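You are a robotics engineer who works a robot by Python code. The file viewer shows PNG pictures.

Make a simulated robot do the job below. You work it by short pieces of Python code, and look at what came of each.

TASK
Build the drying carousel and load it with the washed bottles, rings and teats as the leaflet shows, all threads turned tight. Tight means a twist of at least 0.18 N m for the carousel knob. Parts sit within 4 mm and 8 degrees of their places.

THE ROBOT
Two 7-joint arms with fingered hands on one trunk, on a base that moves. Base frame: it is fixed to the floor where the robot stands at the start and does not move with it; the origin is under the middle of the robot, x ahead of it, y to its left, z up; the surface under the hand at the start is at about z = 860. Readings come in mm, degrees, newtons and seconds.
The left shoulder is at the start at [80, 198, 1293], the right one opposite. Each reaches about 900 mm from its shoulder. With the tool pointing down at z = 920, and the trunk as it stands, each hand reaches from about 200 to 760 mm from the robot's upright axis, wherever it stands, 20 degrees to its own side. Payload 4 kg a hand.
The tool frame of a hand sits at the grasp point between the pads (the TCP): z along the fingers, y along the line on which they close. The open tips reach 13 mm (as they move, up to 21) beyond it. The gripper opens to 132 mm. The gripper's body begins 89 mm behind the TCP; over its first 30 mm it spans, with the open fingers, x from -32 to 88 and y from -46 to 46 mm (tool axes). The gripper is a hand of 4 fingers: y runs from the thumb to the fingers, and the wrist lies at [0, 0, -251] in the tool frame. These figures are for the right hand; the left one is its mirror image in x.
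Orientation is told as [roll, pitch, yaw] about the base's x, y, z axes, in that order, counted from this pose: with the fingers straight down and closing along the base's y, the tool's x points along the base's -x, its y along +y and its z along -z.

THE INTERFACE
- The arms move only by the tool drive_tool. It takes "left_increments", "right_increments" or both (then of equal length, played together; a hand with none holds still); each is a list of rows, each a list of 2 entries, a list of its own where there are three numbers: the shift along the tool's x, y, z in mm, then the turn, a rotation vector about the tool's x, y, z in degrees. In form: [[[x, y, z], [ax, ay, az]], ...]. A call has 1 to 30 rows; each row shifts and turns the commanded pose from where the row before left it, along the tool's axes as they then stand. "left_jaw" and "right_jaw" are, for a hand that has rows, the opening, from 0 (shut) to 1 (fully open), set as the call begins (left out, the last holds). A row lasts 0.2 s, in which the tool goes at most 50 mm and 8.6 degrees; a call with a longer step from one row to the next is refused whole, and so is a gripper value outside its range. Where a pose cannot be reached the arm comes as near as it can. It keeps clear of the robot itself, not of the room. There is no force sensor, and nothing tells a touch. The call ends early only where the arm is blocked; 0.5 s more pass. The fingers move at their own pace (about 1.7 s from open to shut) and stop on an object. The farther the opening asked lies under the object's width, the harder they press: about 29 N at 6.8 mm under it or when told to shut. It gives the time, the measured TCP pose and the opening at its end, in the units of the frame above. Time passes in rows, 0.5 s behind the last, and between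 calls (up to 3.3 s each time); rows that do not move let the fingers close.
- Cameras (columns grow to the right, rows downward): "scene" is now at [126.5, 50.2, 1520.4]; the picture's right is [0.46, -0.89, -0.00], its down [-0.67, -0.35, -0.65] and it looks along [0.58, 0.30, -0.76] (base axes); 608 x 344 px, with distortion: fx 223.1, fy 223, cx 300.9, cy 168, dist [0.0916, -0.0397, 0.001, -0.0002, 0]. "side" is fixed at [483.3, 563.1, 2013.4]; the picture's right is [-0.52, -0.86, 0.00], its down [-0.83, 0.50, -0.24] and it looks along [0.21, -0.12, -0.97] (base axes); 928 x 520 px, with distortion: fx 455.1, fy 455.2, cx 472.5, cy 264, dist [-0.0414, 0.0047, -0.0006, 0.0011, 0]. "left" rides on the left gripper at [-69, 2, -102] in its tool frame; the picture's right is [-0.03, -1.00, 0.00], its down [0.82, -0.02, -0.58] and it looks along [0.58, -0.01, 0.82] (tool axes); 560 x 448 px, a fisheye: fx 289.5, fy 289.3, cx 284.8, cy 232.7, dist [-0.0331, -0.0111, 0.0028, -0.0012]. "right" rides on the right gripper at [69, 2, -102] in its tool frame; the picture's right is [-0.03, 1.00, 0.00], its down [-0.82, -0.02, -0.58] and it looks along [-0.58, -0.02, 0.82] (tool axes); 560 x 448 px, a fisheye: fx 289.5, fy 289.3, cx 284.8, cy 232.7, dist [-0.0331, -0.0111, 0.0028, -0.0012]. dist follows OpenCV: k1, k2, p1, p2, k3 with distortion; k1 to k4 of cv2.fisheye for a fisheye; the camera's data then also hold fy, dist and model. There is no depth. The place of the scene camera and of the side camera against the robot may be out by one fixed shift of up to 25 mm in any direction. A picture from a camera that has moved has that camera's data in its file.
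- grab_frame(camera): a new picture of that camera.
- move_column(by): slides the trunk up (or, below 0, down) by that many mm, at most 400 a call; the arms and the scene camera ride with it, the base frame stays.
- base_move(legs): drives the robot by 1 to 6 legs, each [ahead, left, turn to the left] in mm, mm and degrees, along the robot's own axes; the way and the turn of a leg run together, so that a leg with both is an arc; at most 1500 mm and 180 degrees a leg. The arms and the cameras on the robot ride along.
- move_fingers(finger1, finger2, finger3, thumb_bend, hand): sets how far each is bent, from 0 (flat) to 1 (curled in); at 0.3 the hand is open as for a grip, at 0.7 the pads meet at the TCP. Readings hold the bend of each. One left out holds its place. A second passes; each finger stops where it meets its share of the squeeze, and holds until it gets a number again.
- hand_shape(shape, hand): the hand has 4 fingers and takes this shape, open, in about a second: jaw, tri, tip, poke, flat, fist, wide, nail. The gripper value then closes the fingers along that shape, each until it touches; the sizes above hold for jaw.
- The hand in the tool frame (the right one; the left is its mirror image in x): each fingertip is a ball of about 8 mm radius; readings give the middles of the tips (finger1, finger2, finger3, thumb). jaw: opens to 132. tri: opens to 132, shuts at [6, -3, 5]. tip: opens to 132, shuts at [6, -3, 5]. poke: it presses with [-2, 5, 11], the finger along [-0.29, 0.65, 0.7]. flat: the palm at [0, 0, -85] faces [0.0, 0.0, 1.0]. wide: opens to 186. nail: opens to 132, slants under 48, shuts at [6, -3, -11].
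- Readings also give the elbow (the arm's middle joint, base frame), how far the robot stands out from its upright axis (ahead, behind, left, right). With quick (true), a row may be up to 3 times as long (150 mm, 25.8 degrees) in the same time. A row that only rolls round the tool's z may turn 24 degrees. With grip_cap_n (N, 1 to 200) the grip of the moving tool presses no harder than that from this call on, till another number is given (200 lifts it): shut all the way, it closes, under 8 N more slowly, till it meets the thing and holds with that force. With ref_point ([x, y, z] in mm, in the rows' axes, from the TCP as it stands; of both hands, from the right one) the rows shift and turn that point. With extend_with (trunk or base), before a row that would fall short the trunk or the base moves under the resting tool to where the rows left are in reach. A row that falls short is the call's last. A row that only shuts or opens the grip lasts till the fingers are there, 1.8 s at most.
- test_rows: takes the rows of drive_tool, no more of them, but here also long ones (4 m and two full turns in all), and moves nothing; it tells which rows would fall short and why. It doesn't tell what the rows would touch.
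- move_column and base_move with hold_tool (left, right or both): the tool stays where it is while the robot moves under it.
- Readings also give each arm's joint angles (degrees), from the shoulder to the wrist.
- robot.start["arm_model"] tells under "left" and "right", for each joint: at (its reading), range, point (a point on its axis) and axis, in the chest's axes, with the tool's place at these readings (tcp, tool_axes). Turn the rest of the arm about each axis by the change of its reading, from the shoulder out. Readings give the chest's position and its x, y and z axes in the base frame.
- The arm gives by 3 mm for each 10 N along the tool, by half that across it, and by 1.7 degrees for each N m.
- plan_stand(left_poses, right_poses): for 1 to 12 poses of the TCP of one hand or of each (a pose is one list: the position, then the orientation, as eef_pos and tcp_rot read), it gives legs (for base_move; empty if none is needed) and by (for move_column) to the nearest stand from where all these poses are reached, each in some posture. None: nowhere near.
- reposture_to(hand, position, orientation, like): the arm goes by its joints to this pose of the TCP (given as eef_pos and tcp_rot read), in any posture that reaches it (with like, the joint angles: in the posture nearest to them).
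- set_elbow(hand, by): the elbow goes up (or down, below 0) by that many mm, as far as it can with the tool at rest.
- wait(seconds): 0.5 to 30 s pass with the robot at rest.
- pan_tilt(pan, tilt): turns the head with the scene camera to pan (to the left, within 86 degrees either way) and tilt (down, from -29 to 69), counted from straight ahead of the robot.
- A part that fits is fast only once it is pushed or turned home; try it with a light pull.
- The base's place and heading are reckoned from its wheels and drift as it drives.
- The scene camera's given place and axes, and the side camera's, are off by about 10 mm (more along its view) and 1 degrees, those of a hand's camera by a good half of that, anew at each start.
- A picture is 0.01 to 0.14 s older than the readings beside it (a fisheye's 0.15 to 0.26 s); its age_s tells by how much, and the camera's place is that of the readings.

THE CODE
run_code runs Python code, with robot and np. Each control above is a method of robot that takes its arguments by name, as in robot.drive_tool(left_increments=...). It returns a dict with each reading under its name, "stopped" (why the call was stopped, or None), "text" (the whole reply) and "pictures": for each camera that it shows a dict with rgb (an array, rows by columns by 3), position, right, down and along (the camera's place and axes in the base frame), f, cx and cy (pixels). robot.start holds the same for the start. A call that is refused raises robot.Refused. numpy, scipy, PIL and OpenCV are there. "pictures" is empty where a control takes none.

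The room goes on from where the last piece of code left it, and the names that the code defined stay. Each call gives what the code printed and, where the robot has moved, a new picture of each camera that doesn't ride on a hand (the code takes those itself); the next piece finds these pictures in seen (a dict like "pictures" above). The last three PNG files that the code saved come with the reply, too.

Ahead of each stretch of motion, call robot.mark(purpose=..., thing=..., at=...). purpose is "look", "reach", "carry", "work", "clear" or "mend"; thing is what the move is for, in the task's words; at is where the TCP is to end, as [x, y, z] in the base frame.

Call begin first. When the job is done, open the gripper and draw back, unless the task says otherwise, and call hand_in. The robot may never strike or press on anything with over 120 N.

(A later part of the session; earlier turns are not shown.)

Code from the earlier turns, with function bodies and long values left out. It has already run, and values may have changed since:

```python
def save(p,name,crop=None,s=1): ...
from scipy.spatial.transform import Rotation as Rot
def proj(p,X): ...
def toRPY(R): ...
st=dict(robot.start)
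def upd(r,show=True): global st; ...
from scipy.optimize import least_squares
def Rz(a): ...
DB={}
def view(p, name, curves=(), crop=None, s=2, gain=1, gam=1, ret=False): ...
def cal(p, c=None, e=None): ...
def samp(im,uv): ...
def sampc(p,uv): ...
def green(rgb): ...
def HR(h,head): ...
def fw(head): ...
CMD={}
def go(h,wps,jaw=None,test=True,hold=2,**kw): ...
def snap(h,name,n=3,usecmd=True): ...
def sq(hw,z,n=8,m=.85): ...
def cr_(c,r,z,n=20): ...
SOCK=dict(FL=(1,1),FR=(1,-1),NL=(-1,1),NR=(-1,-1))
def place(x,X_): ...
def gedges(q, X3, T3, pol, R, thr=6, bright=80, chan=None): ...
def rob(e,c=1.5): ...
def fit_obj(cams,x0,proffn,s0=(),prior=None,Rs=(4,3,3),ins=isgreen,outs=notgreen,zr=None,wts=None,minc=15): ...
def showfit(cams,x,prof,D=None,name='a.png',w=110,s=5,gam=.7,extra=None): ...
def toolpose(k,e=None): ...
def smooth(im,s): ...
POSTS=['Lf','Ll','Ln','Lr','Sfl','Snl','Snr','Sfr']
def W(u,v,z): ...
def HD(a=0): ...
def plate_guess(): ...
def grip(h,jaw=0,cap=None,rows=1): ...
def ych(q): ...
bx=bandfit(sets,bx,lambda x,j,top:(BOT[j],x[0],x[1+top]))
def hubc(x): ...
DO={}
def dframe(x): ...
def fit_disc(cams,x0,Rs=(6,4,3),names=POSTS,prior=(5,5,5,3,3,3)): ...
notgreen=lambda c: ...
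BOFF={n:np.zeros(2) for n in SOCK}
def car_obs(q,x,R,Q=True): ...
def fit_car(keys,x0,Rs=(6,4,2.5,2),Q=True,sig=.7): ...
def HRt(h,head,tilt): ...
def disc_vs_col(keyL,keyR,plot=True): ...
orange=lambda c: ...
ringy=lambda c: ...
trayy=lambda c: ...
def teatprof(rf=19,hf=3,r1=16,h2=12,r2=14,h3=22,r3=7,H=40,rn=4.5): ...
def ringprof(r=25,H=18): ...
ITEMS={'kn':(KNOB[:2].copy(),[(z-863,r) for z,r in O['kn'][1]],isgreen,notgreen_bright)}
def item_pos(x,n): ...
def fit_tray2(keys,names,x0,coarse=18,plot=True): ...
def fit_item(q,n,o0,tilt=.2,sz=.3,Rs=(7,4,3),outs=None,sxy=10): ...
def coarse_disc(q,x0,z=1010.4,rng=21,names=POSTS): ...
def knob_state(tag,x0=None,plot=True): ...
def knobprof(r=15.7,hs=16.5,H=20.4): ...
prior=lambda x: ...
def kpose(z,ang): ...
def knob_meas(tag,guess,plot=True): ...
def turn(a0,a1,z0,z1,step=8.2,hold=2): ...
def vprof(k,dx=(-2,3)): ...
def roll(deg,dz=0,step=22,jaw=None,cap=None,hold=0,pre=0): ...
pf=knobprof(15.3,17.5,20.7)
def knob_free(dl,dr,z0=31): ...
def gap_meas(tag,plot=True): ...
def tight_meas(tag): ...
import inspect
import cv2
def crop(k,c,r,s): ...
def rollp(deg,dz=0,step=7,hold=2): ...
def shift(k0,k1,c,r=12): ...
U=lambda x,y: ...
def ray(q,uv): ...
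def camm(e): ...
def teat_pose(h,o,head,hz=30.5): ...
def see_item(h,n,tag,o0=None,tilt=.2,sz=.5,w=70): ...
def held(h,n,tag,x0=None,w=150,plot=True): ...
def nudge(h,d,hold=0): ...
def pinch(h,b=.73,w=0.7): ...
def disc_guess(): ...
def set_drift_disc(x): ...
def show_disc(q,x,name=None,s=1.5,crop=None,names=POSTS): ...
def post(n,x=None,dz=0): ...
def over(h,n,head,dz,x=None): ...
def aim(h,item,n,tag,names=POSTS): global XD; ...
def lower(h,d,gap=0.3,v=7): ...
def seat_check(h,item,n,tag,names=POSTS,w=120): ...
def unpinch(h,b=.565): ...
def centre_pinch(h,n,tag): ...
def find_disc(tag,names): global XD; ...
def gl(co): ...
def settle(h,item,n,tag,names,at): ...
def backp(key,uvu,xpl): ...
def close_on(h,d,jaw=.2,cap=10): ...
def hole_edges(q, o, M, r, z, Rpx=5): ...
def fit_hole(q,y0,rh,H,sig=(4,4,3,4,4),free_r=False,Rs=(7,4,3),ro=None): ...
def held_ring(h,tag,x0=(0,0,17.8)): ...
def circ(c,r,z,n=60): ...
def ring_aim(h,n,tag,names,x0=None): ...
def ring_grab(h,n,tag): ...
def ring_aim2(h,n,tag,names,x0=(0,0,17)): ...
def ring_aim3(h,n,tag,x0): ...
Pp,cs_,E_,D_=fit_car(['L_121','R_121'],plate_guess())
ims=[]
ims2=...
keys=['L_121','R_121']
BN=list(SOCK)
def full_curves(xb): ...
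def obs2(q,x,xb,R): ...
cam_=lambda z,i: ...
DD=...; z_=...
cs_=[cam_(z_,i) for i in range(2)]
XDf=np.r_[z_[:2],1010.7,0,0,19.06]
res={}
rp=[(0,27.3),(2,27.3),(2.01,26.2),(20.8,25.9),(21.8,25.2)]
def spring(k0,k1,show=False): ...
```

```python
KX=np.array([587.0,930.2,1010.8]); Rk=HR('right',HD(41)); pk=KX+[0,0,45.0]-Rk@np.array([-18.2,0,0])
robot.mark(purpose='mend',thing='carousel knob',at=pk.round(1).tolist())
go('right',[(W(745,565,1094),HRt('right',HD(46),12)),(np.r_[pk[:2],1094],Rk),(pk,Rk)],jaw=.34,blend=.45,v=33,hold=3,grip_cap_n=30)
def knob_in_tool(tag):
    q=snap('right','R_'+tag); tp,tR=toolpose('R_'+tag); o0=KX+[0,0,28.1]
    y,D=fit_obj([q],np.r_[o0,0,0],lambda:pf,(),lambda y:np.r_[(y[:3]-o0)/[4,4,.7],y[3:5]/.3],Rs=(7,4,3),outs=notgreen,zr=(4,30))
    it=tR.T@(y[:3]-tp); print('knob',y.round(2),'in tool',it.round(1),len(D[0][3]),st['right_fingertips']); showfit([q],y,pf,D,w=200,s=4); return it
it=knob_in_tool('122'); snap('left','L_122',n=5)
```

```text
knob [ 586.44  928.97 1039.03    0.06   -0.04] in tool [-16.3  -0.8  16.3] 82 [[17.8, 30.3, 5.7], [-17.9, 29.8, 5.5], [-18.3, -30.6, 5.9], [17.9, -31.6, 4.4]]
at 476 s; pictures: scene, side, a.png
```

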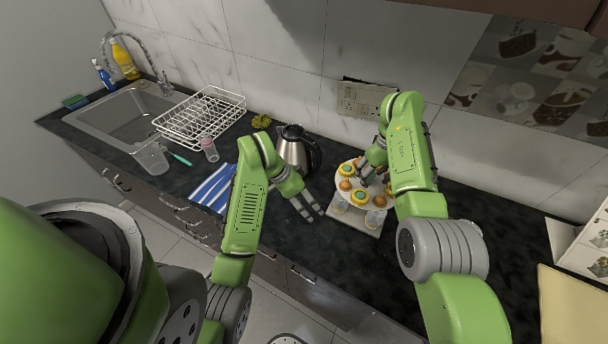

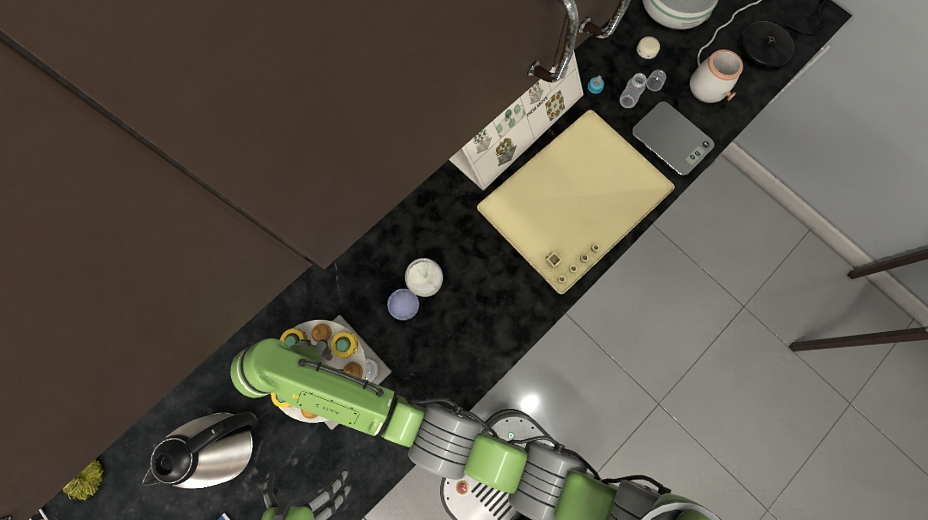

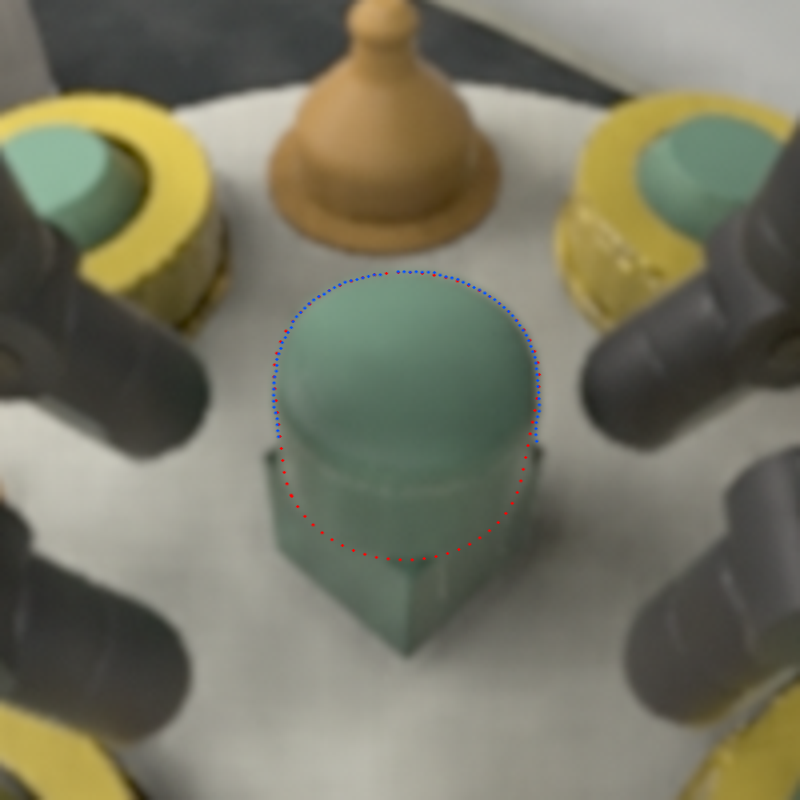

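```python
nudge('right',[1.8,-.8,-.4],hold=1)
upd(robot.drive_tool(right_increments=[[[0,0,0],[0,0,0]]],right_jaw=0.08,grip_cap_n=30)); print(st['right_fingertips'])
LP={'plateL':U(186,249),'plateR':U(373,262),'plateF':U(266,335),'teatF':U(270,178),'ringL':U(195,165),'ringR':U(352,175),'lid':U(383,215),'wall':U(153,104),'cntr':U(163,385)}
def tq(tag):
    it=knob_in_tool(tag); snap('left','L_'+tag,n=5); raw=DB['R_'+tag]['raw']; cy=toRPY(CMD['right'][1])[2]; wr=lambda a:round((a+180)%360-180,2)
    print('>> lag',wr(toRPY(raw[1])[2]-cy),wr(toRPY(raw[3])[2]-cy),'pos err',(raw[2]-CMD['right'][0]).round(1))
    print('  ',{n:(-shift('L_121','L_'+tag,c,9)).round(1).tolist() for n,c in LP.items()}); return it
it=tq('123')
RP=np.array([np.clip(it[0],-19,-17.5),it[1],0.]); 
rollp(10,step=5,hold=2); it=tq('124')
```

```text
[[17.5, 1.8, -1.9], [-18.4, 21.6, 4.0], [-18.2, -20.1, 4.7], [18.1, -8.3, 0.1]]
right off command by [-0.58  2.27 -1.94]
knob [ 585.53  929.83 1038.76    0.05    0.02] in tool [-17.3   0.3  15.4] 77 [[17.5, 1.8, -1.9], [-18.4, 21.6, 4.0], [-18.2, -20.1, 4.7], [18.1, -8.3, 0.1]]
>> lag 0.36 0.37 pos err [-0.8  1.7 -2.4]
   {'plateL': [0.8, -0.3], 'plateR': [0.6, -0.1], 'plateF': [0.7, -0.2], 'teatF': [1.6, -0.7], 'ringL': [1.3, -0.6], 'ringR': [1.1, 0.2], 'lid': [1.1, -0.1], 'wall': [0.4, -0.2], 'cntr': [0.8, -0.3]}
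None [575.0, 914.6, 1054.0] [ 576.33  913.4  1056.2 ]
knob [ 586.54  929.59 1039.13    0.06   -0.01] in tool [-18.9   0.6  16.2] 79 [[17.5, 1.8, -1.9], [-18.8, 19.9, 4.9], [-18.2, -20.1, 4.7], [18.1, -8.3, 0.1]]
>> lag 0.26 0.3 pos err [-0.1  0.7 -1.4]
   {'plateL': [0.9, -0.3], 'plateR': [0.6, -0.1], 'plateF': [0.6, -0.3], 'teatF': [0.9, -0.9], 'ringL': [1.2, -0.7], 'ringR': [1.0, 0.2], 'lid': [1.2, -0.1], 'wall': [0.4, -0.2], 'cntr': [0.8, -0.4]}
at 487 s; pictures: scene, side, a.png
```

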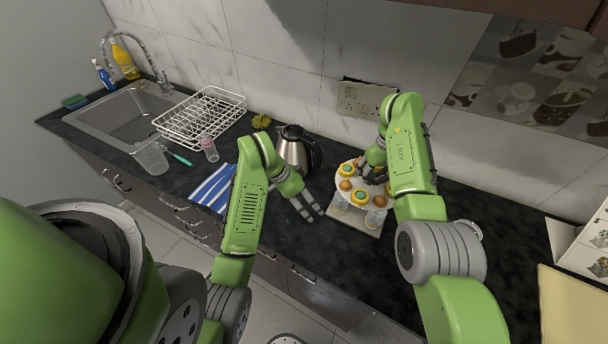

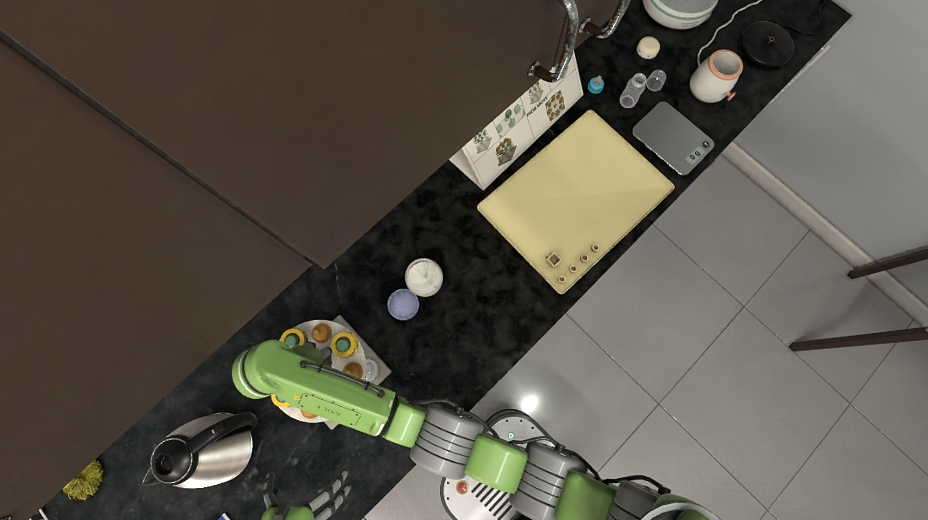

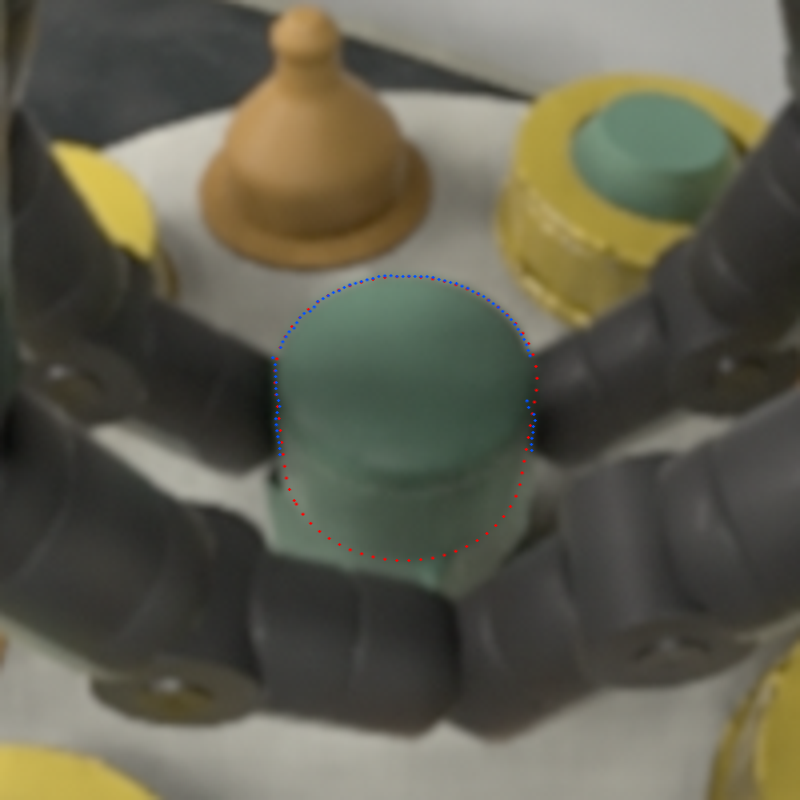

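```python
def dense_bg(k0):
    q=cal(DB[k0]); uu,vv=np.meshgrid(np.arange(560.),np.arange(448.))
    K=np.array([[q['f'],0,q['cx']],[0,q.get('fy',q['f']),q['cy']],[0,0,1.]])
    xy=cv2.fisheye.undistortPoints(np.stack([uu,vv],-1).reshape(-1,1,2),K,np.array(q['dist'],float)).reshape(-1,2)
    d=q['along']+xy[:,:1]*q['right']+xy[:,1:]*q['down']; d/=np.linalg.norm(d,axis=1)[:,None]
    return q,d
def turn_vs_disc(k0,k1,deg):
    # rotation of the hand from k0 to k1, from features on the disc's top, counter and wall
    q0,d=dense_bg(k0); q1=cal(DB[k1]); tp0,tR0=toolpose(k0); tp1,tR1=toolpose(k1); nrm=fw(HD())
    t=np.where(d[:,2]<-.05,(860-q0['position'][2])/np.minimum(d[:,2],-.05),900); dn=d@nrm
    t=np.minimum(t,np.where(dn>.05,((KX-q0['position'])@nrm+WALL)/np.maximum(dn,.05),900))
    P3=q0['position']+t[:,None]*d; uv=proj(q1,P3).reshape(448,560,2).astype(np.float32)
    DB['tmp']=dict(DB[k0]); DB['tmp']['rgb']=cv2.remap(DB[k1]['rgb'].astype(np.float32),uv[...,0],uv[...,1],cv2.INTER_CUBIC)
    e=spring(k0,'tmp'); nominal=Rot.from_matrix(tR1@tR0.T).as_rotvec(degrees=True)[2]
    print('true turn',round(nominal+e[5],2),'asked',-deg,'lag',round(deg+nominal+e[5],2),'N m',round((deg+nominal+e[5])/1.7,2))
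    return e
qq=cal(DB['R_122']); view(qq,'a.png',s=2,gam=.7)
for t_ in ('122','123','124'): print(t_,toRPY(DB['R_'+t_]['raw'][1]).round(2),toRPY(DB['R_'+t_]['raw'][3]).round(2),DB['R_'+t_]['raw'][2].round(1))
print(toRPY(Rk))
qq=cal(DB['R_76b']); d_=ray(qq,(403/1.6,530/1.6)); WALL=(qq['position']+d_*(860-qq['position'][2])/d_[2]-np.array([623,906,0]))@fw(18.5); print(WALL)
spring('R_122','R_123'); turn_vs_disc('R_122','R_124',10); turn_vs_disc('R_123','R_124',10)
save(np.hstack([np.rot90(DB['R_123']['rgb'],2),np.rot90(np.clip(DB['tmp']['rgb'],0,255),2)]),'b.png',s=1.5)
```

```text
122 [ 0.2  0.1 64.3] [ 0.16  0.08 64.2 ] [ 578.3  914.5 1055. ]
123 [ 0.4  0.2 64.4] [ 0.2   0.15 64.41] [ 578.2  913.6 1053.8]
124 [ 0.1  0.  54.3] [ 0.14 -0.04 54.34] [ 576.2  914.1 1054.8]
[ 0.    0.   64.04]
313.79139426630667
R_122 R_123 n 11 move [ 1.31 -1.35 -0.85 -0.2   0.18  0.12] med 0.06 N m -0.073
R_122 tmp n 10 move [-3.14 -4.5  -0.06  1.17 -1.13  0.09] med 0.07 N m -0.053
true turn -9.86 asked -10 lag 0.14 N m 0.08
R_123 tmp n 13 move [-0.61  1.76 -1.55 -0.25  0.14  0.18] med 0.18 N m -0.108
true turn -9.99 asked -10 lag 0.01 N m 0.0
at 487 s; pictures: a.png, b.png
```

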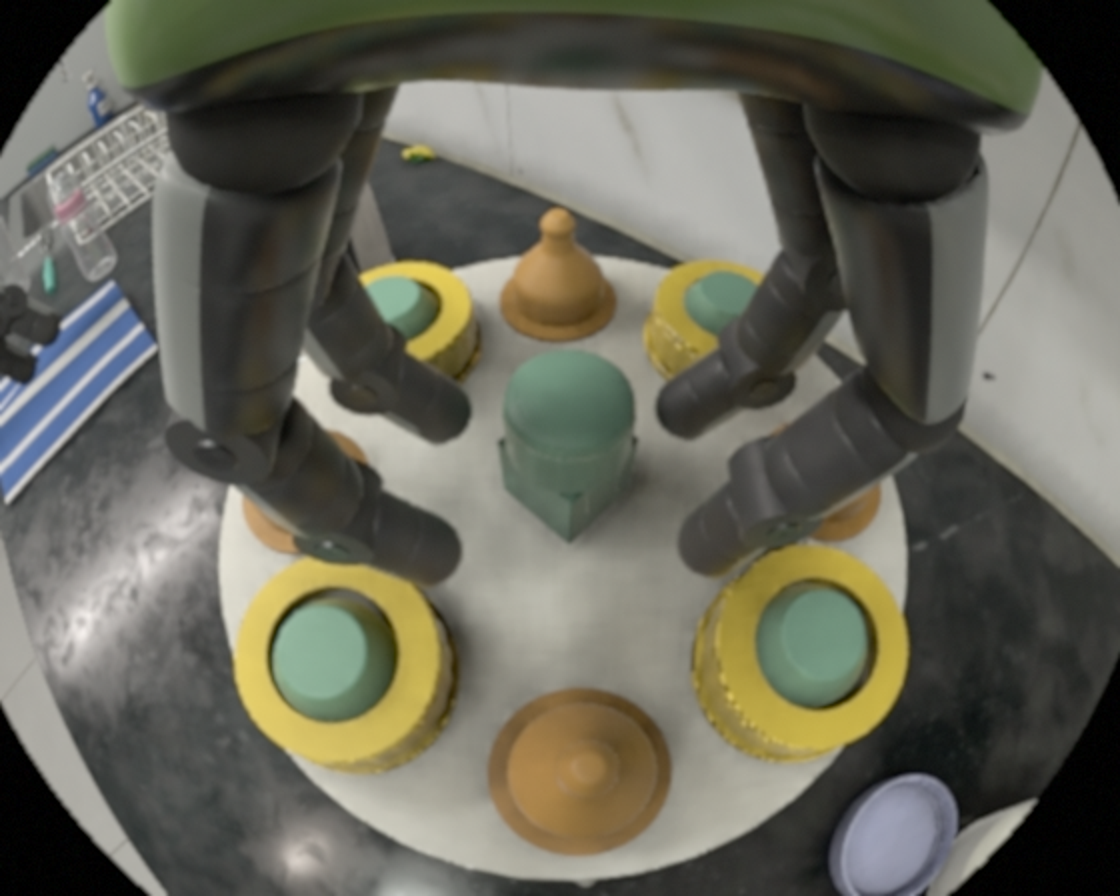

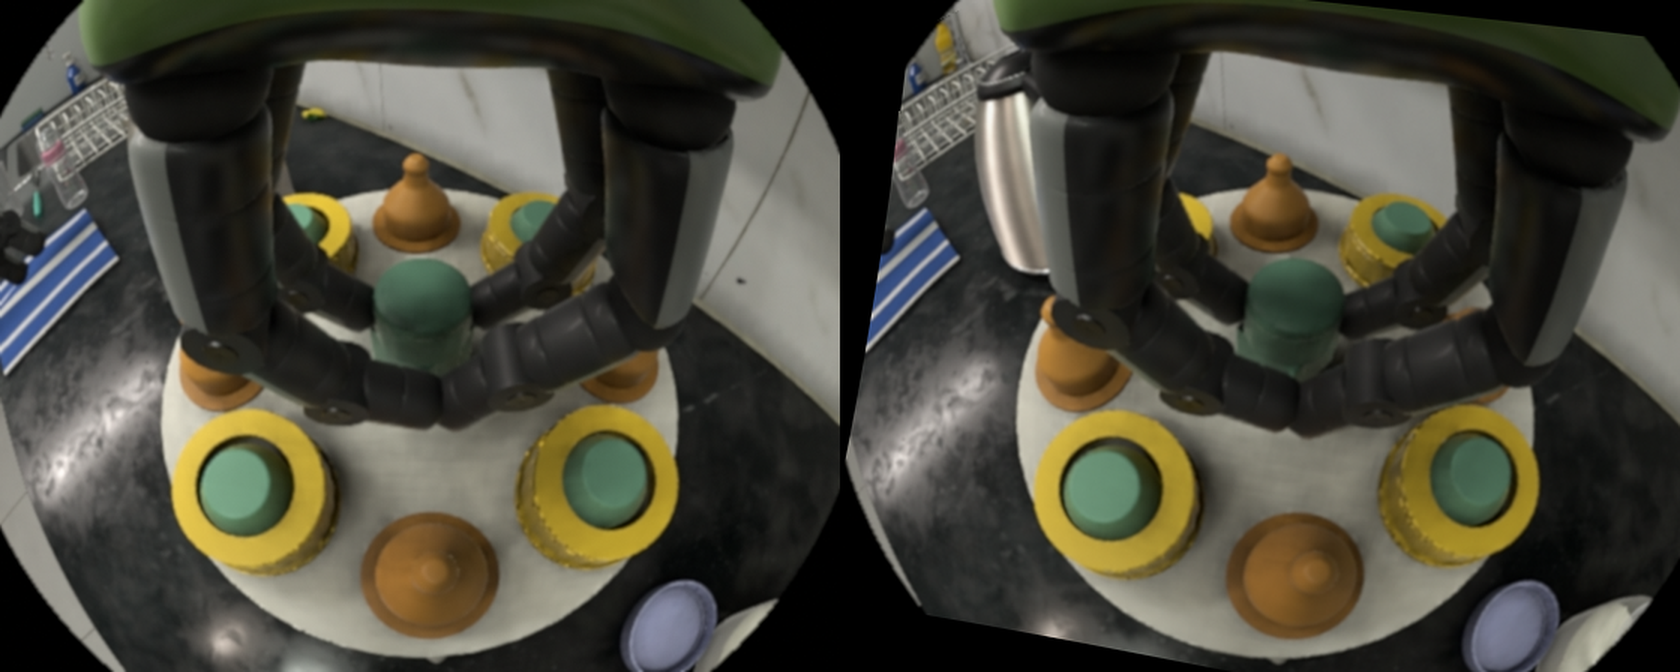

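```python
RP=np.array([-18.4,.4,0])
rollp(35,step=7,hold=1); t0=st['time']; snap('right','R_125a',n=1); it=tq('125'); print(t0,st['right_joint angles'],st['right_tcp_rot'])
spring('R_125a','R_125')
```

```text
None [570.0, 923.5, 1055.5] [ 569.54  922.15 1056.2 ]
knob [ 586.8   929.51 1038.86   -0.03   -0.05] in tool [-18.3   0.6  16.6] 84 [[17.5, 1.8, -1.9], [-18.8, 19.9, 4.9], [-18.2, -20.1, 4.7], [18.1, -8.3, 0.1]]
>> lag 0.56 0.66 pos err [ 0.5  1.8 -1.7]
   {'plateL': [0.7, -0.3], 'plateR': [0.5, -0.1], 'plateF': [0.4, -0.2], 'teatF': [-0.6, -0.7], 'ringL': [0.5, -0.2], 'ringR': [0.3, 0.5], 'lid': [1.1, -0.1], 'wall': [0.3, -0.1], 'cntr': [0.7, -0.3]}
490.5 [-24.9, 50.5, 20.7, 36.4, 127.6, 138.0, 65.6] [-0.1, 0.4, 19.6]
R_125a R_125 n 16 move [-0.03 -0.15  0.02  0.05 -0.    0.07] med 0.04 N m -0.04
at 493 s; pictures: scene, side, a.png
```

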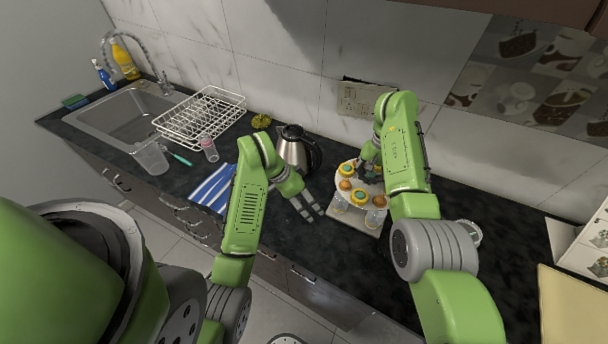

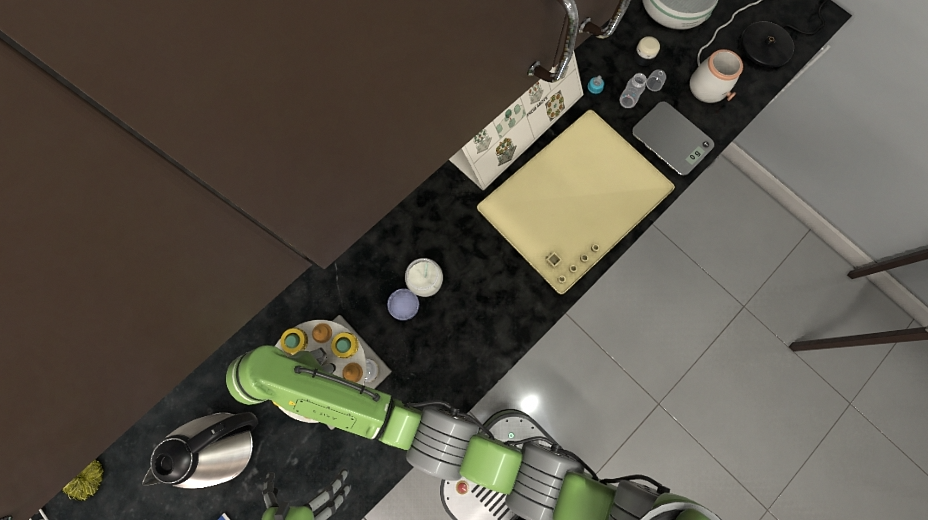

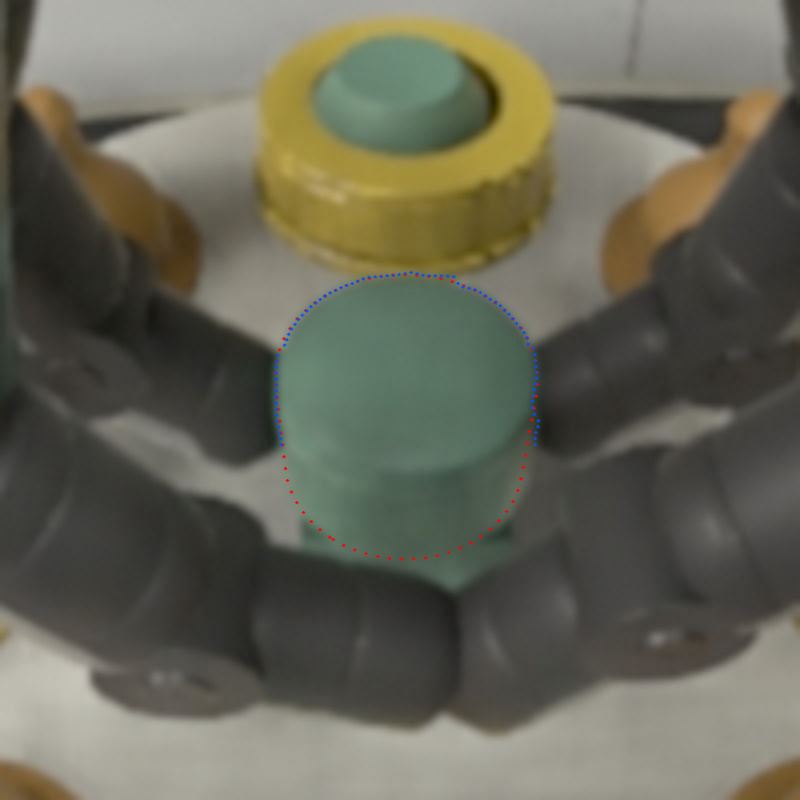

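```python
rollp(30,step=7.5,hold=1); it=tq('126'); print(st['right_joint angles'],st['right_tcp_rot'])
```

```text
None [572.3, 931.6, 1054.3] [ 568.67  931.63 1056.2 ]
right off command by [ 2.51 -0.01 -2.19]
knob [ 584.84  929.14 1037.39   -0.03   -0.02] in tool [-13.9   0.1  16.6] 85 [[17.5, 1.8, -1.9], [-18.6, 19.4, 4.0], [-18.2, -20.1, 4.7], [18.1, -8.3, 0.1]]
>> lag 0.26 0.16 pos err [ 1.4  0.  -2.5]
   {'plateL': [2.0, -0.6], 'plateR': [2.4, 1.4], 'plateF': [0.0, 0.4], 'teatF': [-0.2, 0.1], 'ringL': [1.5, 0.1], 'ringR': [2.0, 1.0], 'lid': [1.1, -0.0], 'wall': [0.1, -0.2], 'cntr': [0.3, 0.3]}
[-25.5, 54.2, 13.9, 40.0, 127.5, 137.9, 96.5] [0.0, 0.0, -10.7]
at 498 s; pictures: scene, side, a.png
```

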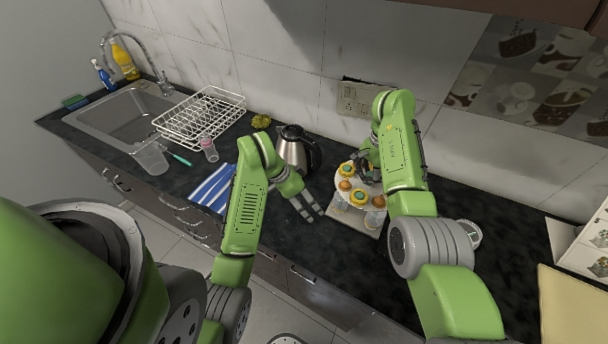

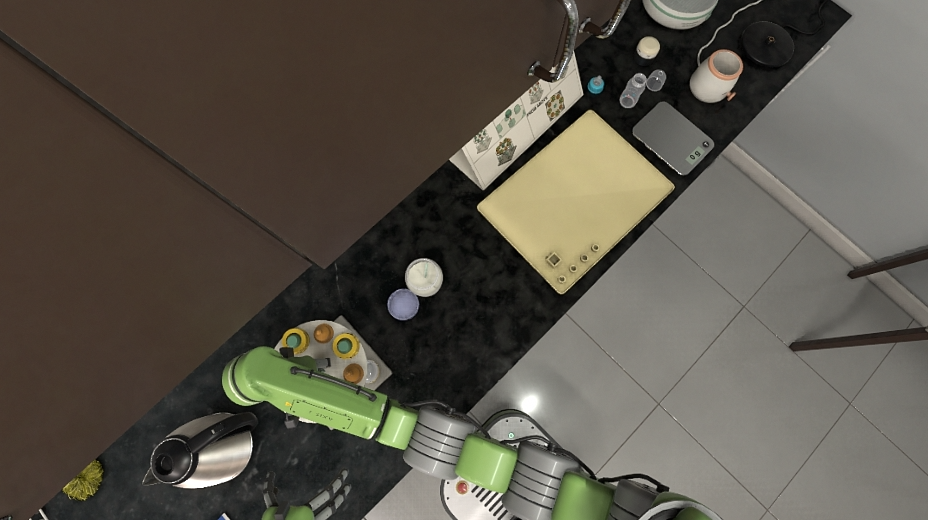

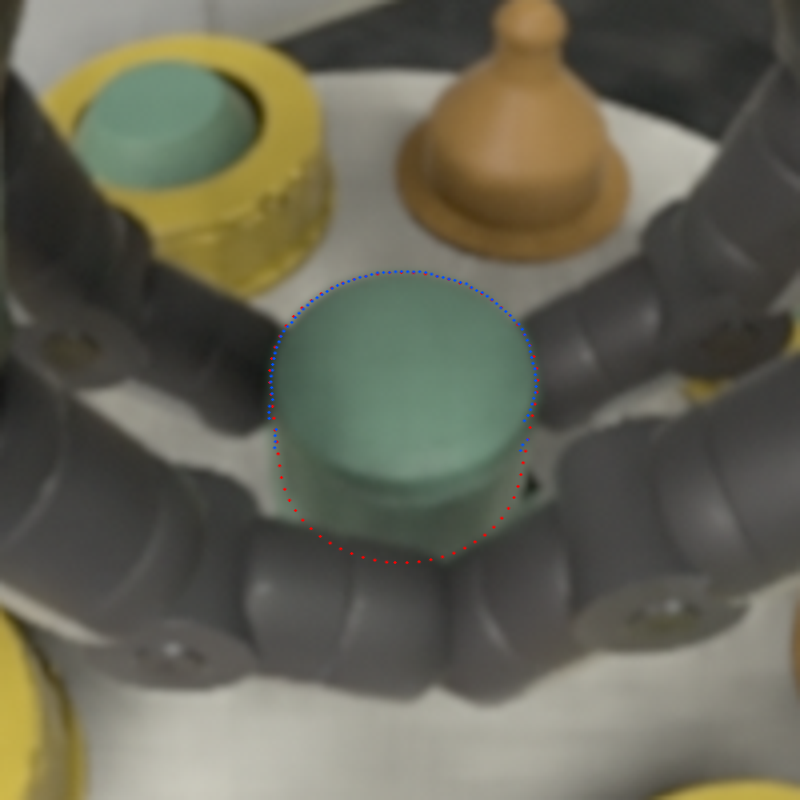

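```python
snap('right','R_126b',n=4,usecmd=False)
upd(robot.move_fingers(finger1=.57,finger2=.57,finger3=.57,thumb_bend=.57,hand='right')); print(st['right_fingertips'])
it=tq('127'); spring('R_126b','R_127'); spring('R_126','R_126b')
for n_,c_ in LP.items(): print(n_,[(-shift('L_121','L_'+t_,c_,9)).round(1).tolist() for t_ in('122','125','126','127')])
```

```text
[[18.4, 30.9, 4.9], [-18.4, 30.9, 4.8], [-17.5, -30.8, 4.8], [18.1, -31.3, 5.3]]
knob [ 585.04  928.6  1038.32   -0.12   -0.03] in tool [-16.9  -0.7  17.1] 81 [[18.4, 30.9, 4.9], [-18.4, 30.9, 4.8], [-17.5, -30.8, 4.8], [18.1, -31.3, 5.3]]
>> lag -0.04 -0.01 pos err [-0.5  1.1 -1.3]
   {'plateL': [2.5, -0.8], 'plateR': [2.0, 1.1], 'plateF': [0.1, -0.0], 'teatF': [0.5, -0.4], 'ringL': [2.3, -0.8], 'ringR': [2.0, 1.1], 'lid': [0.9, 0.0], 'wall': [0.3, -0.0], 'cntr': [0.7, -0.5]}
R_126b R_127 n 4 move [ -1.05  -1.16 -33.61   4.84  -0.3    0.41] med 0.03 N m -0.239
R_126 R_126b n 3 move [-2.96 -2.9  -6.65  1.18 -0.04 -0.96] med 0.0 N m 0.566
plateL [[0.9, -0.4], [0.7, -0.3], [2.0, -0.6], [2.5, -0.8]]
plateR [[0.5, -0.2], [0.5, -0.1], [2.4, 1.4], [2.0, 1.1]]
plateF [[0.6, -0.5], [0.4, -0.2], [0.0, 0.4], [0.1, -0.0]]
teatF [[1.4, -0.7], [-0.6, -0.7], [-0.2, 0.1], [0.5, -0.4]]
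ringL [[1.1, -0.4], [0.5, -0.2], [1.5, 0.1], [2.3, -0.8]]
ringR [[1.1, 0.2], [0.3, 0.5], [2.0, 1.0], [2.0, 1.1]]
lid [[1.2, -0.0], [1.1, -0.1], [1.1, -0.0], [0.9, 0.0]]
wall [[0.4, -0.2], [0.3, -0.1], [0.1, -0.2], [0.3, -0.0]]
cntr [[0.8, -0.5], [0.7, -0.3], [0.3, 0.3], [0.7, -0.5]]
at 502 s; pictures: scene, side, a.png
```

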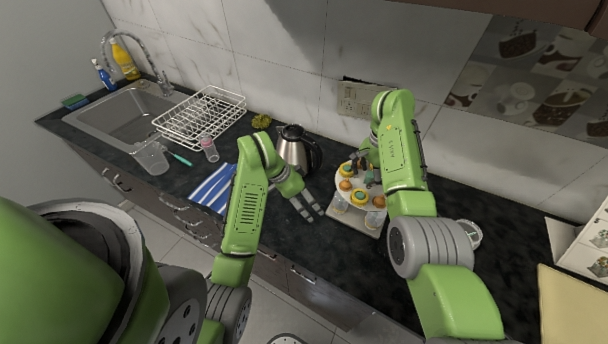

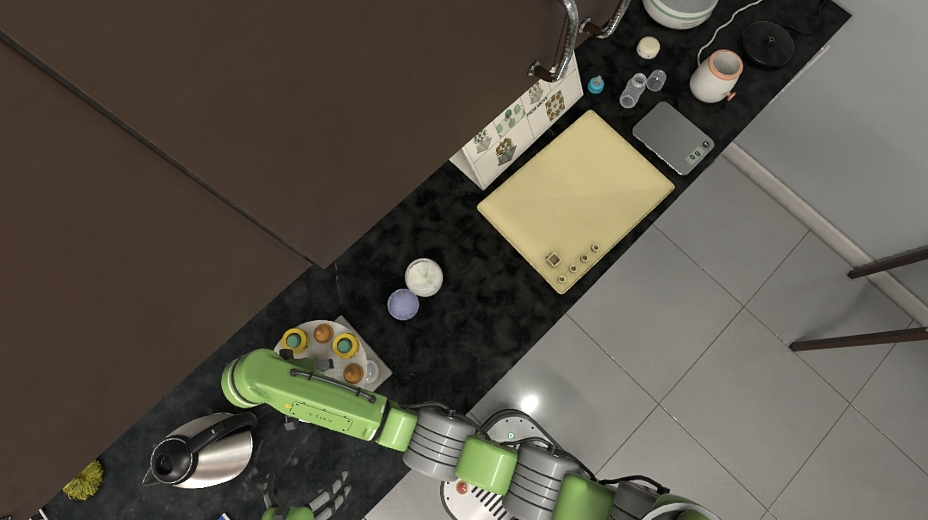

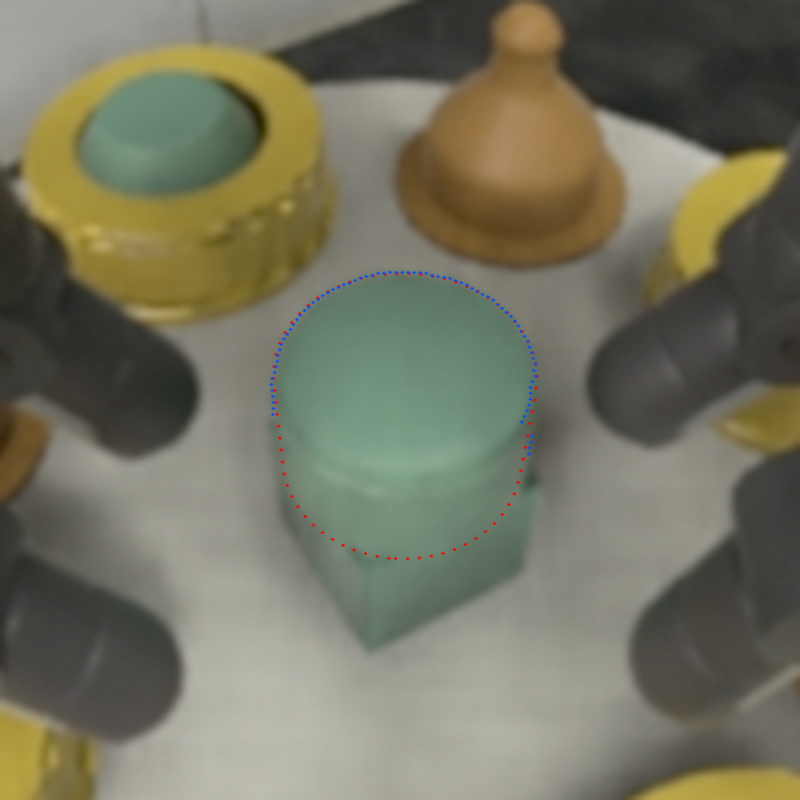

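```python
p,R=CMD['right']; pk=p+R@np.array([-16.9,-.6,1.3])
robot.mark(purpose='work',thing='carousel knob',at=pk.round(1).tolist())
go('right',[(pk,R)],v=9,hold=1)
KX=np.array([585.0,928.6,1010.8]); it=tq('128')
assert np.hypot(*it[:2])<2
grip('right',0,11); it=tq('129')
h='right'; roll(14,step=7,hold=1); it=tq('130'); print(st['right_joint angles'])
```

```text
knob [ 586.24  928.32 1039.1    -0.06   -0.07] in tool [-1.4  0.5 15.5] 91 [[18.4, 30.9, 4.9], [-18.4, 30.9, 4.8], [-17.5, -30.8, 4.8], [18.1, -31.3, 5.3]]
>> lag -0.04 -0.03 pos err [ 0.   0.9 -0.5]
   {'plateL': [2.5, -0.9], 'plateR': [2.3, 1.1], 'plateF': [0.3, 0.2], 'teatF': [0.8, -0.5], 'ringL': [2.3, -0.8], 'ringR': [1.8, 0.9], 'lid': [1.2, -0.0], 'wall': [0.3, -0.2], 'cntr': [0.7, -0.3]}
grip 11.0 [[18.2, 12.7, 5.8], [-18.1, 14.1, 4.5], [-17.3, -13.2, 6.1], [19.5, -15.3, 4.6]]
knob [ 584.86  928.29 1038.42   -0.11    0.02] in tool [-0.1  0.1 16. ] 91 [[18.2, 12.7, 5.8], [-18.1, 14.1, 4.5], [-17.3, -13.2, 6.1], [19.5, -15.3, 4.6]]
>> lag -0.04 -0.05 pos err [-0.   1.  -0.8]
   {'plateL': [2.5, -0.9], 'plateR': [2.1, 1.1], 'plateF': [0.2, 0.1], 'teatF': [0.5, -0.5], 'ringL': [2.4, -0.9], 'ringR': [1.5, 1.2], 'lid': [1.1, -0.1], 'wall': [0.3, -0.1], 'cntr': [0.7, -0.3]}
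knob [ 585.45  928.17 1039.22   -0.04   -0.07] in tool [-0.4 -0.  14.7] 82 [[17.9, 8.3, 3.9], [-18.1, 10.2, 3.9], [-18.0, -9.2, 4.6], [18.6, -9.6, 4.2]]
>> lag 0.86 0.87 pos err [-0.8  0.3 -1.9]
   {'plateL': [2.4, -0.7], 'plateR': [2.6, 1.2], 'plateF': [0.3, 0.3], 'teatF': [0.6, -0.5], 'ringL': [2.5, -1.1], 'ringR': [1.8, 1.0], 'lid': [1.2, 0.1], 'wall': [0.5, -0.4], 'cntr': [0.9, -0.1]}
[-24.2, 58.1, 8.8, 39.3, 129.6, 135.1, 110.7]
at 506 s; pictures: scene, side, a.png
```

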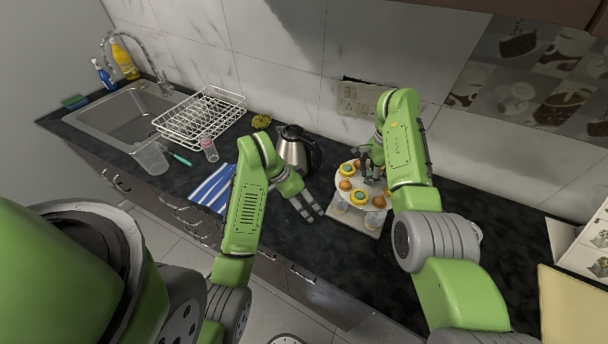

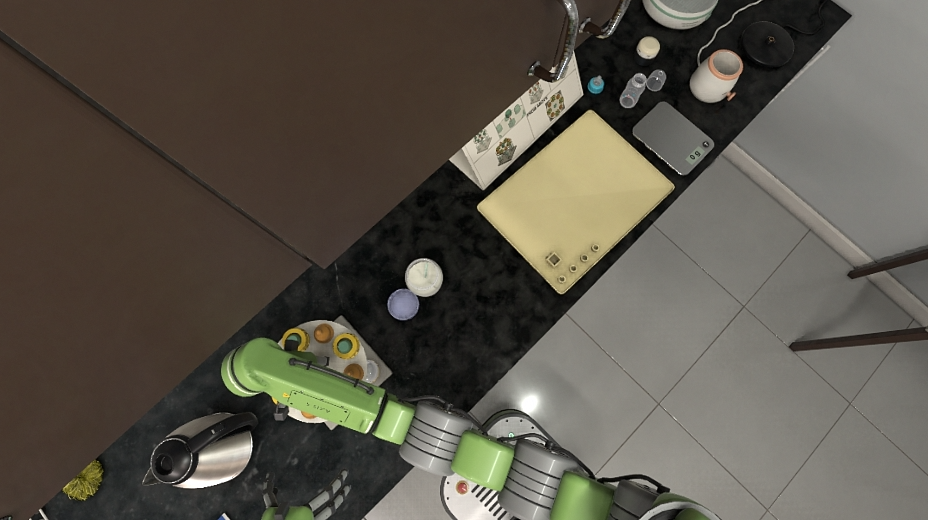

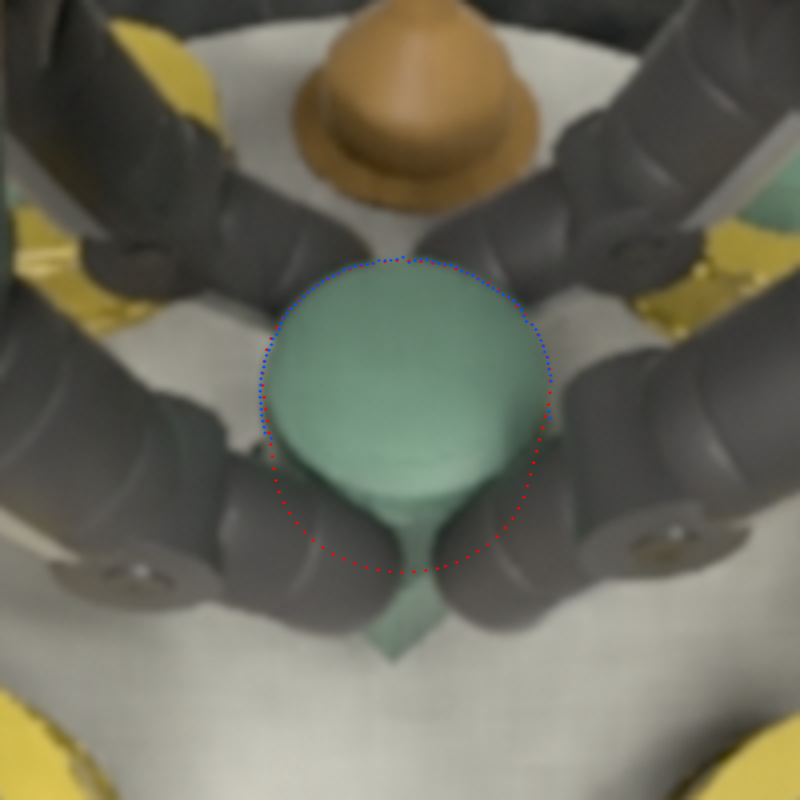

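```python
it=tq('131'); print(DB['R_130']['raw'][2],DB['R_131']['raw'][2],toRPY(DB['R_130']['raw'][3]),toRPY(DB['R_131']['raw'][3]),toRPY(CMD['right'][1]),st['right_tcp_rot'])
def spring2(k0,k1):
    # hand's motion against the disc's parts (teats, rings), which the picture shows large
    q=cal(DB[k0]); tp,tR=toolpose(k0); A=np.clip(DB[k0]['rgb'],0,255); g=cv2.goodFeaturesToTrack(A.mean(2).astype(np.float32),300,.01,8); Xs=[];Ms=[]
    col=smooth((orange(A)|ringy(A)).astype(float),3); dark=cv2.dilate((A.max(2)<75).astype(np.uint8),np.ones((21,21),np.uint8))
    for c in g.reshape(-1,2).astype(int):
        if not(12<c[0]<547 and 12<c[1]<400) or col[c[1],c[0]]<.2 or dark[c[1],c[0]]: continue
        d=ray(q,c); s=shift(k0,k1,c,9)
        if d[2]<-.2 and np.isfinite(s).all() and np.linalg.norm(s)<9: Xs.append(q['position']+d*(1028-q['position'][2])/d[2]); Ms.append(c+s)
    Xs=np.array(Xs);Ms=np.array(Ms)
    def cm(e):
        Rr=Rot.from_rotvec(e[3:],degrees=True).as_matrix(); g=dict(q); g['position']=tp+e[:3]+Rr@(q['position']-tp)
        for a in('right','down','along'): g[a]=Rr@q[a]
        return g
    so=least_squares(lambda e:np.r_[(proj(cm(e),Xs)-Ms).ravel(),e[3:5]*.7],np.zeros(6),loss='soft_l1',f_scale=.2)
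    print(k0,k1,'vs disc n',len(Xs),so.x.round(2),np.median(abs(so.fun)).round(2)); return so.x
spring('R_130','R_131'); spring2('R_130','R_131'); spring2('R_126b','R_127'); view(cal(DB['R_131']),'a.png',s=2,gam=.7)
```

```text
knob [ 585.46  928.17 1039.21   -0.04   -0.06] in tool [-0.4 -0.  14.7] 82 [[17.9, 8.3, 3.9], [-18.1, 10.2, 3.9], [-18.0, -9.2, 4.6], [18.6, -9.6, 4.2]]
>> lag 0.86 0.87 pos err [-0.8  0.3 -1.9]
   {'plateL': [2.4, -0.7], 'plateR': [2.6, 1.2], 'plateF': [0.3, 0.3], 'teatF': [0.7, -0.6], 'ringL': [2.6, -1.1], 'ringR': [1.8, 1.0], 'lid': [1.2, 0.1], 'wall': [0.5, -0.4], 'cntr': [0.9, -0.1]}
[ 584.31  928.11 1053.03] [ 584.31  928.11 1053.03] [ -0.22   0.07 -24.09] [ -0.22   0.07 -24.09] [  0.     0.   -24.96] [-0.2, 0.0, -24.1]
R_130 R_131 n 1 move [-0.  0. -0.  0.  0. -0.] med 0.0 N m 0.002
R_130 R_131 vs disc n 26 [ 0.   -0.   -0.02  0.01  0.01 -0.  ] 0.01
R_126b R_127 vs disc n 17 [-3.92  1.14  1.71 -0.16 -1.28 -0.43] 0.77
at 506 s; pictures: a.png
```

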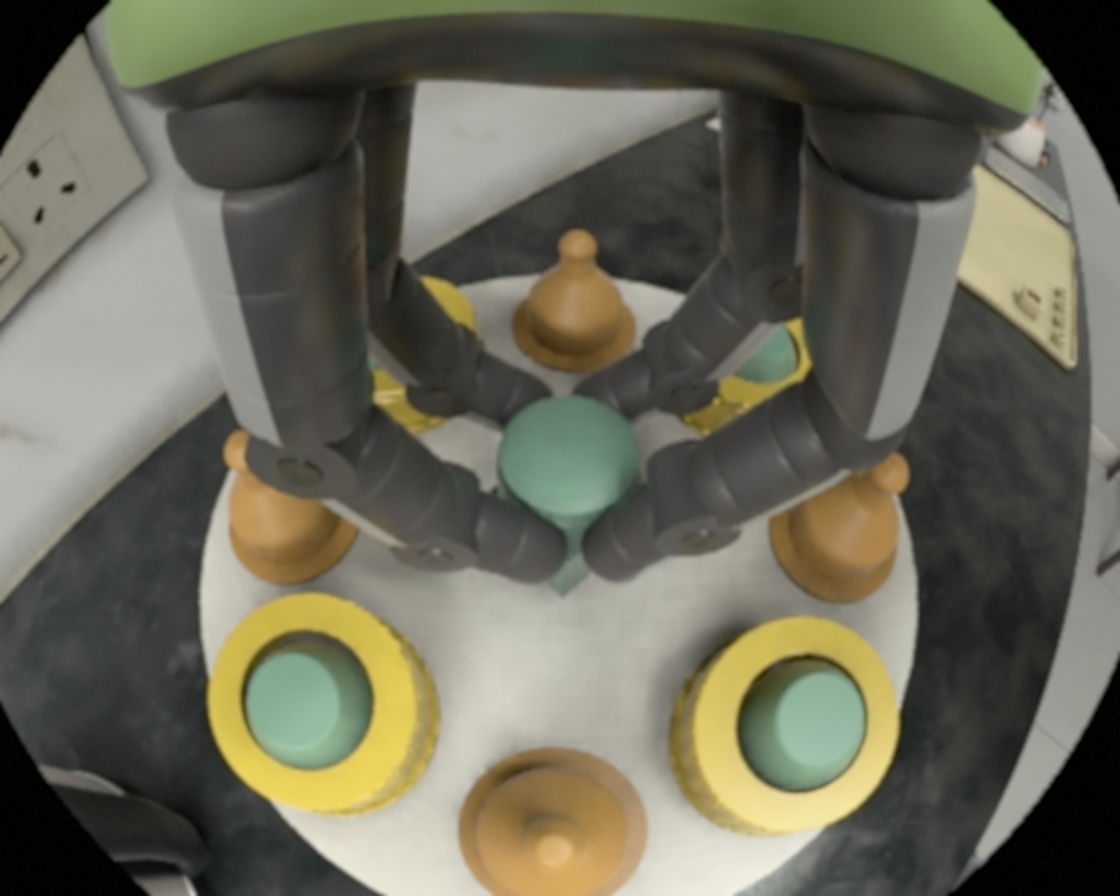

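```python
robot.mark(purpose='clear',thing='carousel knob',at=CMD['right'][0].round(1).tolist())
upd(robot.move_fingers(finger1=.57,finger2=.57,finger3=.57,thumb_bend=.57,hand='right')); print(st['right_fingertips'])
it=tq('132'); spring2('R_131','R_132')
def spring3(k0,k1,FF):
    q=cal(DB[k0]); tp,tR=toolpose(k0); Xs=[];Ms=[]
    for c,z in FF:
        c=U(int(c[0]/2),int(c[1]/2)); d=ray(q,c); nrm=fw(HD())
        t=(z-q['position'][2])/d[2] if z else ((KX-q['position'])@nrm+WALL)/(d@nrm)
        s=shift(k0,k1,c,9); print(c,round(t),s.round(2))
        if np.isfinite(s).all(): Xs.append(q['position']+t*d); Ms.append(np.array(c)+s)
    Xs=np.array(Xs);Ms=np.array(Ms)
    def cm(e):
        Rr=Rot.from_rotvec(e[3:],degrees=True).as_matrix(); g=dict(q); g['position']=tp+e[:3]+Rr@(q['position']-tp)
        for a in('right','down','along'): g[a]=Rr@q[a]
        return g
    so=least_squares(lambda e:np.r_[(proj(cm(e),Xs)-Ms).ravel(),e[:3]*.05,e[3:5]*.3],np.zeros(6),loss='soft_l1',f_scale=.2); print('vs room',so.x.round(2),np.median(abs(so.fun)).round(2),'N m',round(-so.x[5]/1.7,2))
spring3('R_131','R_132',[((50,175),None),((40,212),None),((143,178),None),((85,48),None),((470,135),None),((1025,302),870),((1058,320),870),((1072,362),863),((1025,150),900),((185,655),860),((1043,750),0.1),((25,435),None)])
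view(cal(DB['R_132']),'a.png',s=2,gam=.7)
```

```text
[[18.0, 15.1, 1.3], [-18.6, 19.9, 2.5], [-17.6, -17.1, 3.5], [19.3, -28.3, 3.3]]
knob [ 585.7   927.9  1038.31   -0.08    0.03] in tool [-0.7  0.1 16.4] 91 [[18.0, 15.1, 1.3], [-18.6, 19.9, 2.5], [-17.6, -17.1, 3.5], [19.3, -28.3, 3.3]]
>> lag -0.04 0.05 pos err [-0.1 -0.  -0.8]
   {'plateL': [2.3, -0.7], 'plateR': [2.1, 1.1], 'plateF': [0.2, 0.1], 'teatF': [0.4, -0.3], 'ringL': [2.2, -0.8], 'ringR': [1.5, 1.1], 'lid': [1.0, 0.0], 'wall': [0.3, -0.1], 'cntr': [0.7, -0.4]}
R_131 R_132 vs disc n 23 [ 0.08  0.31  0.72 -0.1   0.22 -1.24] 0.32
(534, 360) 363 [nan nan]
(539, 341) 367 [nan nan]
(488, 358) 375 [ 2.25 -4.73]
(517, 423) 356 [ 3.53 -4.52]
(324, 380) 513 [ 3.34 -1.91]
(47, 296) 717 [2.14 3.29]
(30, 287) 751 [2.   3.71]
(23, 266) 715 [1.9  3.76]
(47, 372) 1325 [2.72 1.69]
(467, 120) 373 [nan nan]
(38, 72) 1738 [-1.93  3.95]
(547, 230) 428 [nan nan]
vs room [ 0.04  0.01  1.03  0.29 -0.32 -0.92] 0.09 N m 0.54
at 507 s; pictures: scene, side, a.png
```

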